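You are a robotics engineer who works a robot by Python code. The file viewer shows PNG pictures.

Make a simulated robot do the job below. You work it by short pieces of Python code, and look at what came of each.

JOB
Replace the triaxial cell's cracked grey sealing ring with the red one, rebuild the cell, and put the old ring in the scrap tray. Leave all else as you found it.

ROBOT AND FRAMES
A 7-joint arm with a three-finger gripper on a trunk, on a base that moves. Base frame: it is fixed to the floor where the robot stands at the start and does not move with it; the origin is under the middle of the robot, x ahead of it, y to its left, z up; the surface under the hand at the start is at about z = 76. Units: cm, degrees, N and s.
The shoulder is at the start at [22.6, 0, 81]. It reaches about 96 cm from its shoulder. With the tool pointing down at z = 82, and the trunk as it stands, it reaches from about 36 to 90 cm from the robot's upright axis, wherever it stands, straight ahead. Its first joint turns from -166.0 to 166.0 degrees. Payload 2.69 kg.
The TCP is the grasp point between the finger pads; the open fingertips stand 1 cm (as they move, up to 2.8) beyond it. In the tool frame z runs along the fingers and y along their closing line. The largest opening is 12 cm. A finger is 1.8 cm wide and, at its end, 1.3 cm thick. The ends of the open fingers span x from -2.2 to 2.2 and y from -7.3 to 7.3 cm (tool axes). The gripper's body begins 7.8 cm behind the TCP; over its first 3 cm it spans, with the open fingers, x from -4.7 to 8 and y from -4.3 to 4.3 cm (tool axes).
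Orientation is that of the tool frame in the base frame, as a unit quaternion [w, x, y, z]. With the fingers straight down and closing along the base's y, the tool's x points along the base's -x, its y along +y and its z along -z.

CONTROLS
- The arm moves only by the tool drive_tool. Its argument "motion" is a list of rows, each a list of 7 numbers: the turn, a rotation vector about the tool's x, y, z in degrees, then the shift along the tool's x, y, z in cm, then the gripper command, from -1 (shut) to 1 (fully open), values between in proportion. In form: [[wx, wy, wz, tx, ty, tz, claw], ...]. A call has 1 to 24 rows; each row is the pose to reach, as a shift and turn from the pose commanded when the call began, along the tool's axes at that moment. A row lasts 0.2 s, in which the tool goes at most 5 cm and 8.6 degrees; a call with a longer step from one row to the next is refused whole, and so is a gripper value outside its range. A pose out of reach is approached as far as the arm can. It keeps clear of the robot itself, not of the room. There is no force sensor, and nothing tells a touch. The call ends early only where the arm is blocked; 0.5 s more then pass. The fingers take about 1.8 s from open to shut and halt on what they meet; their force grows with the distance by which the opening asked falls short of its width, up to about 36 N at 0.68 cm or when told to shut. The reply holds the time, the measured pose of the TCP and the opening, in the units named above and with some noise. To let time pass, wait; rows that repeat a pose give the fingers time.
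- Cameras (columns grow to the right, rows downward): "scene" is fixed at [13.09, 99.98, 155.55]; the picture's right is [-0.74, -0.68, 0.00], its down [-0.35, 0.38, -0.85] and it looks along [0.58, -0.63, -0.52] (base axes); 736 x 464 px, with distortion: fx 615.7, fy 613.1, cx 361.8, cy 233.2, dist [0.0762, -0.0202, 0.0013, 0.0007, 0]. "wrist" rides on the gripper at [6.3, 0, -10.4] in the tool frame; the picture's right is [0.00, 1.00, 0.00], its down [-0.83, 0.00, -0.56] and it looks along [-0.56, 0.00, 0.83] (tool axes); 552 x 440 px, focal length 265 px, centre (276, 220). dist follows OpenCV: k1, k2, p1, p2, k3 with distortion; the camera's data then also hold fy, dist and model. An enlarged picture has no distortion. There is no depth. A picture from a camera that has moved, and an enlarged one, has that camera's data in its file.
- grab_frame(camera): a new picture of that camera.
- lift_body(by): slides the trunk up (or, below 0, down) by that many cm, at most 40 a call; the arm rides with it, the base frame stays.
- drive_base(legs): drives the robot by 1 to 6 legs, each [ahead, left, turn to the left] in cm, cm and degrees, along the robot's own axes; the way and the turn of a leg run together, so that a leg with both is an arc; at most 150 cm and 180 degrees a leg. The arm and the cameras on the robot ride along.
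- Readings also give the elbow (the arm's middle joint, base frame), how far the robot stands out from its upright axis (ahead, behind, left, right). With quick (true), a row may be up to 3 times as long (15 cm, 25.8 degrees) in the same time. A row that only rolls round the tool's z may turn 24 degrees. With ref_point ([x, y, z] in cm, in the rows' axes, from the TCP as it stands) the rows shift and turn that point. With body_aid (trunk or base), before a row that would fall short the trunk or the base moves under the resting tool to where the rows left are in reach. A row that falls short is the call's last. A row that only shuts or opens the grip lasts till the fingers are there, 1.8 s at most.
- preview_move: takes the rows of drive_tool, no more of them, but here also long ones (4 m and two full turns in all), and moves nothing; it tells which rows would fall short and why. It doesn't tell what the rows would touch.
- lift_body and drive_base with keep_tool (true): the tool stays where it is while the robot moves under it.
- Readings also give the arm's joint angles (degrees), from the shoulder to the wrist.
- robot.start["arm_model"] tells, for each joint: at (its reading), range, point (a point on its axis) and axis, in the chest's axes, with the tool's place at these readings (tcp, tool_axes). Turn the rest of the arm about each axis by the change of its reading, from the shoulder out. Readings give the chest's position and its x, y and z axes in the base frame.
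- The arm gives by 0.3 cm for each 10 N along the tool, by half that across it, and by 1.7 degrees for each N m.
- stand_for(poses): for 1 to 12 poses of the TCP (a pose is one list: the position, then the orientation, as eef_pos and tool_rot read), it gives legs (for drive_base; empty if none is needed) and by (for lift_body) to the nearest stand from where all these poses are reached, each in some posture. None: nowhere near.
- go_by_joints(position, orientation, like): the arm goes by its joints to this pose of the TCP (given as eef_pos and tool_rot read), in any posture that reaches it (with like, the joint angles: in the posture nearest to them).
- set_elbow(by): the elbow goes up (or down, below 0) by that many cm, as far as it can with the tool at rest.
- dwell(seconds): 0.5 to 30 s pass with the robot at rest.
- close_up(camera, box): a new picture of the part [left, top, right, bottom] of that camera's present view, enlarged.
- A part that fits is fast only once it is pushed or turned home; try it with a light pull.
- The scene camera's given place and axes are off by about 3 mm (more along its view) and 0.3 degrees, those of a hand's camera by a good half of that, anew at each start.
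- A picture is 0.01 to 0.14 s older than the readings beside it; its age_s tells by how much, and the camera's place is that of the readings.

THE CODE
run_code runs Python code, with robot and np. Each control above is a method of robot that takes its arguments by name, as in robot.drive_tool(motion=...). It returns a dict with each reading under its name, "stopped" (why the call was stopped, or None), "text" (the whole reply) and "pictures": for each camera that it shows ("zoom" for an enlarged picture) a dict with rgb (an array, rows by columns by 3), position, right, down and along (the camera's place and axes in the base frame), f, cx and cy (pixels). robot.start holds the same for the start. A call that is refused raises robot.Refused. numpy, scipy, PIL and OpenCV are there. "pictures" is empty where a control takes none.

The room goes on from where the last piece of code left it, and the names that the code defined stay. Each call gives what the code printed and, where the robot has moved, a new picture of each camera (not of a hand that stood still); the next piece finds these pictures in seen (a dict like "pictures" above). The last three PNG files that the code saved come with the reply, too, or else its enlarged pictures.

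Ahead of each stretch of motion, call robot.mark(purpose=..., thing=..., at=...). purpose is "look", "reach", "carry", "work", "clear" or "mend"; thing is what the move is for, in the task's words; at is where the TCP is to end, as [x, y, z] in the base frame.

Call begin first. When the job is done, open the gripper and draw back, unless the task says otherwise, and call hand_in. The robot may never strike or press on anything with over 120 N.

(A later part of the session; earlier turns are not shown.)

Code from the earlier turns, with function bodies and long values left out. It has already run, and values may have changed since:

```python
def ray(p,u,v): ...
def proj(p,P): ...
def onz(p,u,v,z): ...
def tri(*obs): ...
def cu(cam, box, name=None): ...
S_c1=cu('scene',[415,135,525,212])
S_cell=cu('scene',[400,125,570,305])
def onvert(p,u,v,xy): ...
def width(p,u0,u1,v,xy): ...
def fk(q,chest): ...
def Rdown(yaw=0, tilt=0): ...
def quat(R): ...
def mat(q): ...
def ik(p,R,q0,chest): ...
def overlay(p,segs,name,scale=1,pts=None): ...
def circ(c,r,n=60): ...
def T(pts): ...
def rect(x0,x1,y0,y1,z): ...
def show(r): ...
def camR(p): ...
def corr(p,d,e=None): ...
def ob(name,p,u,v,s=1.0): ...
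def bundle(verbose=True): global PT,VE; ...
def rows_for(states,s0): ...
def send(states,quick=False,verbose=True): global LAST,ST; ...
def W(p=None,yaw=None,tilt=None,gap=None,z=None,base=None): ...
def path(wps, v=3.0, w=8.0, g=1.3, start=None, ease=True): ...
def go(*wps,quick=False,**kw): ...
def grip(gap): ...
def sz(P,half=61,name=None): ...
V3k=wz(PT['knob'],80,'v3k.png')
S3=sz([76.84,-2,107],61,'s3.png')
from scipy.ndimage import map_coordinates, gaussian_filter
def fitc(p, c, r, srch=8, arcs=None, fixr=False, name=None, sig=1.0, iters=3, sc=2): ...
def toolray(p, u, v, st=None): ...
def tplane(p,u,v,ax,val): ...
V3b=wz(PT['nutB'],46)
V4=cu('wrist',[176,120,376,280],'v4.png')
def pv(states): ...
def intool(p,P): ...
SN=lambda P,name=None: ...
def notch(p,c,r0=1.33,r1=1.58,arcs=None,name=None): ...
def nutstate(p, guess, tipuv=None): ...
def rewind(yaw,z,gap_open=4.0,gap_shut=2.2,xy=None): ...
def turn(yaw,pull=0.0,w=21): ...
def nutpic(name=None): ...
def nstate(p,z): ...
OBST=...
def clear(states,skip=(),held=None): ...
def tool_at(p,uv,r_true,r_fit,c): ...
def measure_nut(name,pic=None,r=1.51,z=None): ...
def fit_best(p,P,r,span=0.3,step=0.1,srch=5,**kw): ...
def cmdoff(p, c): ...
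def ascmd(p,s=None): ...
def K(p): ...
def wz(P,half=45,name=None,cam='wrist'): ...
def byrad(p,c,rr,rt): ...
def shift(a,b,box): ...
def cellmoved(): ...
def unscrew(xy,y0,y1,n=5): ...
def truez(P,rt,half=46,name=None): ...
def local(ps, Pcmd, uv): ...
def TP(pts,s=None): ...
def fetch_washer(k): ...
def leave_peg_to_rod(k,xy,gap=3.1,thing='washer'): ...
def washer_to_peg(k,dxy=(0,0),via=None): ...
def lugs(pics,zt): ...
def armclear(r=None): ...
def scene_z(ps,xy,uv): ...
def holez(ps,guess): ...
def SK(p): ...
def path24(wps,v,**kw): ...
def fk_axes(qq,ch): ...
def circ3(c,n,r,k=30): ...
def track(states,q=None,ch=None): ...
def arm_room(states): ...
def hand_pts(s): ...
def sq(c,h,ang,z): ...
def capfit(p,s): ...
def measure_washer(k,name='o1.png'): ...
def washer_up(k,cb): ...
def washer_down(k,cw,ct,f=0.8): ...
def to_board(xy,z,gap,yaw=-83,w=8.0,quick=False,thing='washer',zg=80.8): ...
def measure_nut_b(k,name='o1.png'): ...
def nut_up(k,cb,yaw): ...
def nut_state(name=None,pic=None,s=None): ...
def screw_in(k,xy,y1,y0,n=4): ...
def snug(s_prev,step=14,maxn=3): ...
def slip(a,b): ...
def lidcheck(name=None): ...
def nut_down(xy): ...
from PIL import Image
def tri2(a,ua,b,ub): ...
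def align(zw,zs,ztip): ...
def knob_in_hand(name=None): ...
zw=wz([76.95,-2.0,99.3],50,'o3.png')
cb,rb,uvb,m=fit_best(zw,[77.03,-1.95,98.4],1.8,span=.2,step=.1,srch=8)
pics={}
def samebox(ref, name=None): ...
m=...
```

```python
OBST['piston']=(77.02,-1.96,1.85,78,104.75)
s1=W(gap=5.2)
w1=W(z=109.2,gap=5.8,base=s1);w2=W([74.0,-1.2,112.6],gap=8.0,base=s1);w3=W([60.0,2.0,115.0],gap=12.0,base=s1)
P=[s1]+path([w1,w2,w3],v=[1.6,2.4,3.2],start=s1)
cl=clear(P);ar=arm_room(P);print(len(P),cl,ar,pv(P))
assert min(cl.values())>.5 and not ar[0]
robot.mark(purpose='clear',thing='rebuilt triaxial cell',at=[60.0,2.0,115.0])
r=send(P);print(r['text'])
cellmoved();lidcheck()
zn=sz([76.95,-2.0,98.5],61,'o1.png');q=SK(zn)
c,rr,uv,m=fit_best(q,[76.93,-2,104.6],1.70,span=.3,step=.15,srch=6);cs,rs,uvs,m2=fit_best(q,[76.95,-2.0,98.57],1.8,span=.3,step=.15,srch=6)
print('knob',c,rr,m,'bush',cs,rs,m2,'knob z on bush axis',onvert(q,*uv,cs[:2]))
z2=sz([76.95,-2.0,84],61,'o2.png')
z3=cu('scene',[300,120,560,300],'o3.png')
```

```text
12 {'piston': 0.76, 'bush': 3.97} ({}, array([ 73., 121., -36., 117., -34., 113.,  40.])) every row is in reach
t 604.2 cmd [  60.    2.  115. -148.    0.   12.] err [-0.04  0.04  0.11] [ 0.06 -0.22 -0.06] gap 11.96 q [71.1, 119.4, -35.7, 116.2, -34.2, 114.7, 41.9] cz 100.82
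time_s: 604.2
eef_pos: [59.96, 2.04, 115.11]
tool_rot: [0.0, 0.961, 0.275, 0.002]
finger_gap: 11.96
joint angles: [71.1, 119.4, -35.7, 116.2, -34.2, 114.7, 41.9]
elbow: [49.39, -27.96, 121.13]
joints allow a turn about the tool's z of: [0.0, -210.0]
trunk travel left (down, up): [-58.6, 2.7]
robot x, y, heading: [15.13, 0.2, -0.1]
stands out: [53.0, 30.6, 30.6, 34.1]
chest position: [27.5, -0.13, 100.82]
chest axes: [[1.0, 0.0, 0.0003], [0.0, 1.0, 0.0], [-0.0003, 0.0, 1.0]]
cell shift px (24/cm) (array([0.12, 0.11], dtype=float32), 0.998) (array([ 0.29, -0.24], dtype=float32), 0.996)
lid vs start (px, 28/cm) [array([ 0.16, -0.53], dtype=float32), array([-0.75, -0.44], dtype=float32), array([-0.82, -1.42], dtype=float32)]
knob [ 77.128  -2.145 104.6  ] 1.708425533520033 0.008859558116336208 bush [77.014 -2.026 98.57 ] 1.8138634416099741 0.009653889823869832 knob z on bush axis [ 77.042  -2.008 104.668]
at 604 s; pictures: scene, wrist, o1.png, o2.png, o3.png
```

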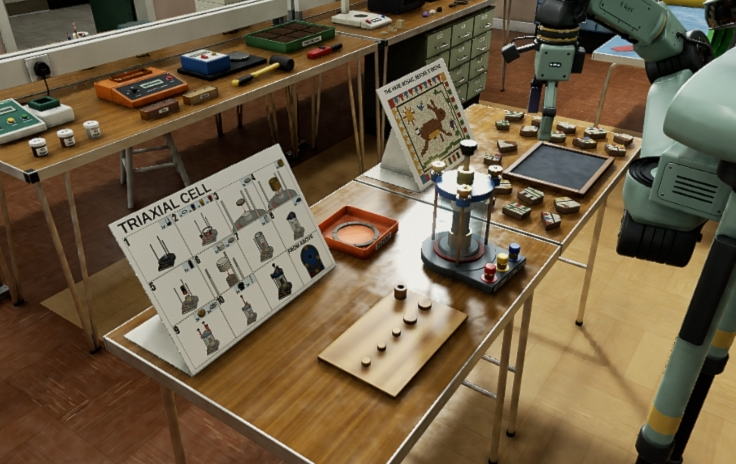

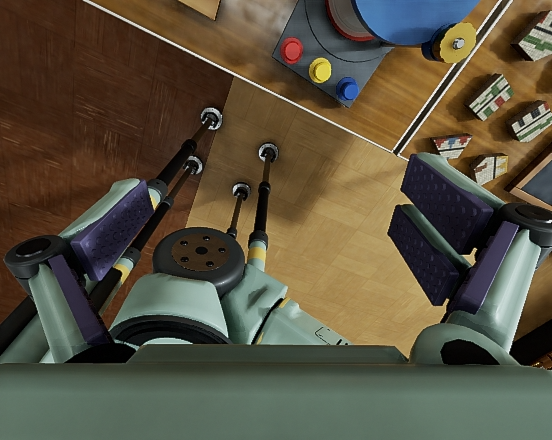

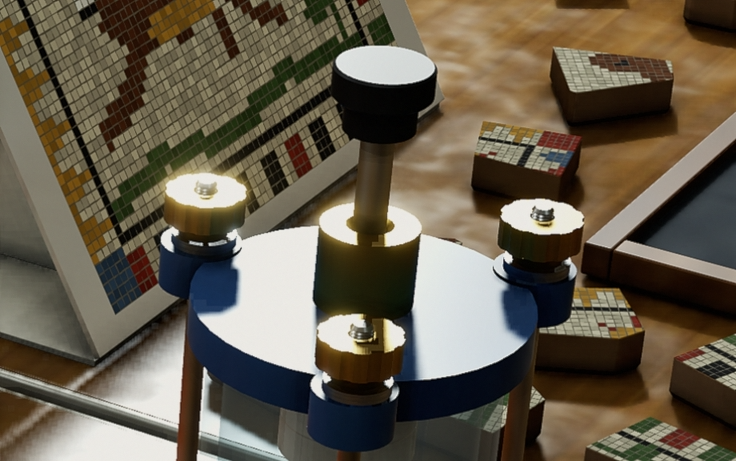

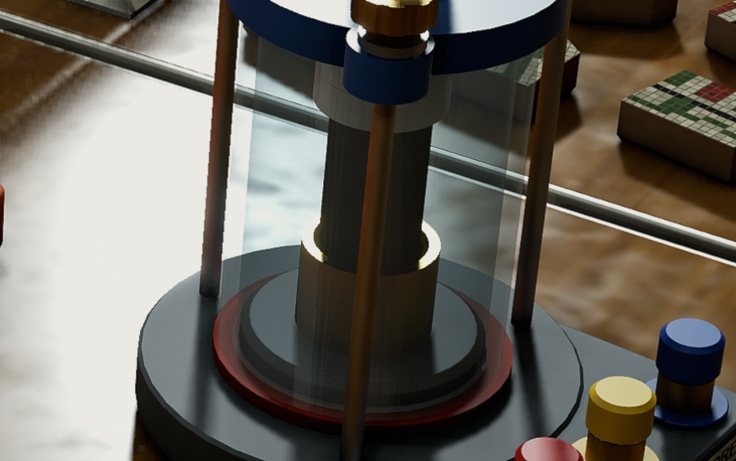

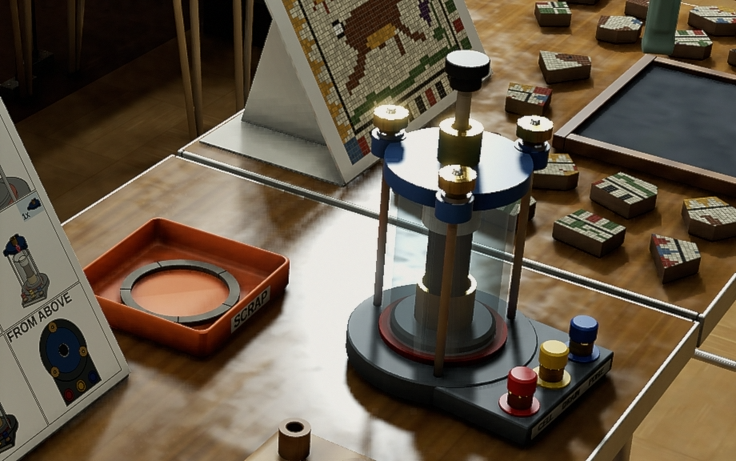

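```python
a=robot.start['pictures']['scene']['rgb'];b=robot.grab_frame(camera='scene')['pictures']['scene']['rgb']
Image.fromarray(np.vstack([a,b])).save('o1.png')
d=np.abs(gaussian_filter(a.astype(float),(1,1,0))-gaussian_filter(b.astype(float),(1,1,0))).max(2)
Image.fromarray(np.clip(d*3,0,255).astype(np.uint8)).save('o2.png')
zc=samebox(S_cell)
Image.fromarray(np.vstack([S_cell['rgb'],zc['rgb']])).save('o3.png')
```

```text
at 604 s; pictures: o1.png, o2.png, o3.png
```

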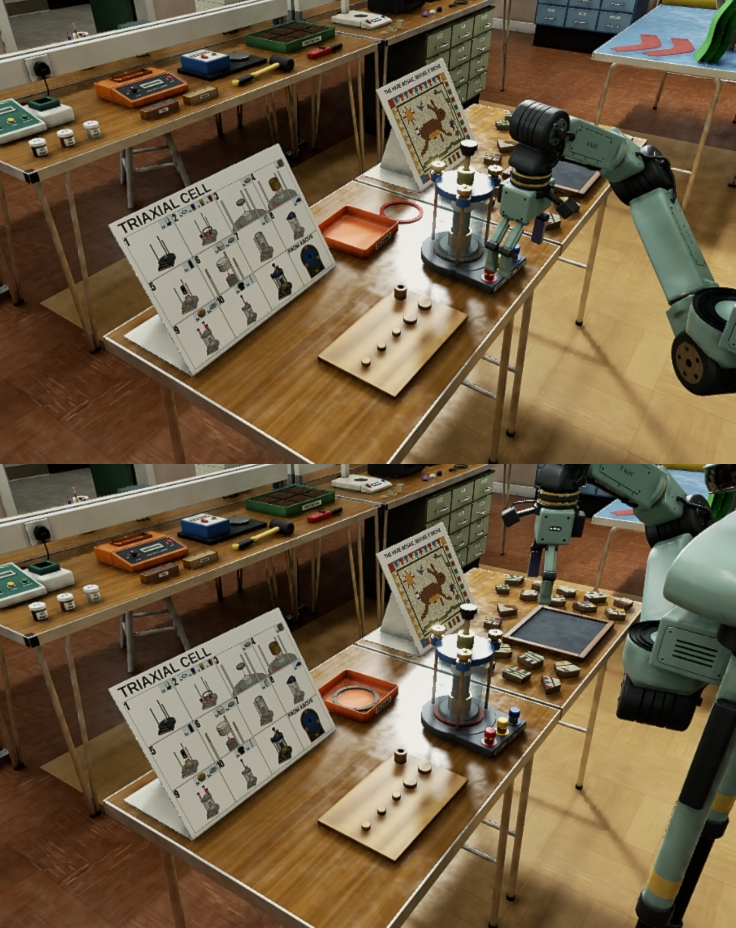

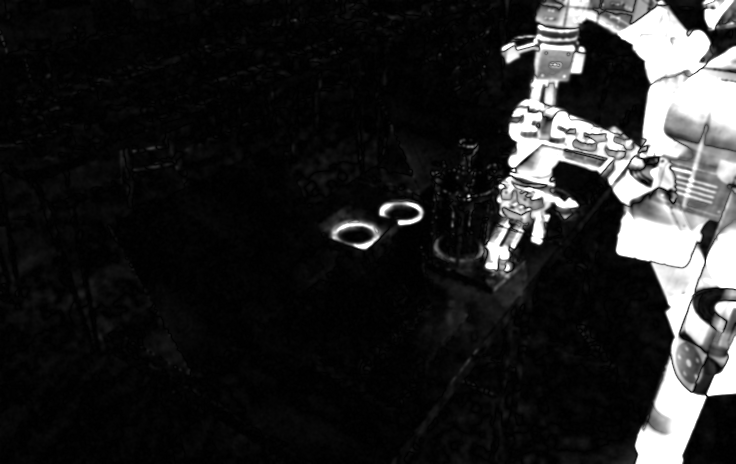

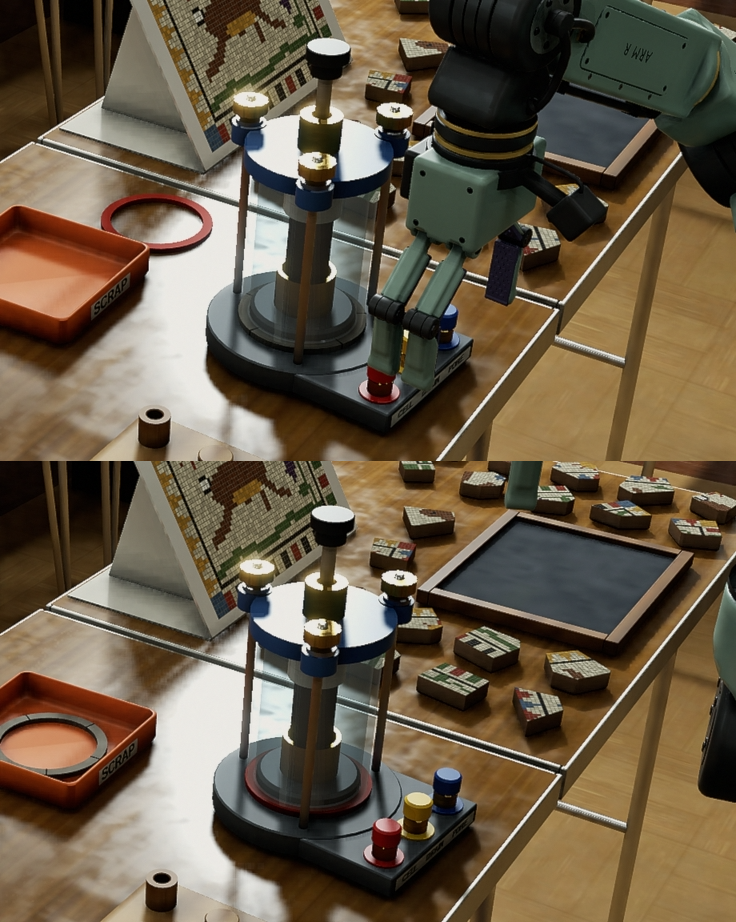

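Request:
hand_in()

```text
Handed in.
```

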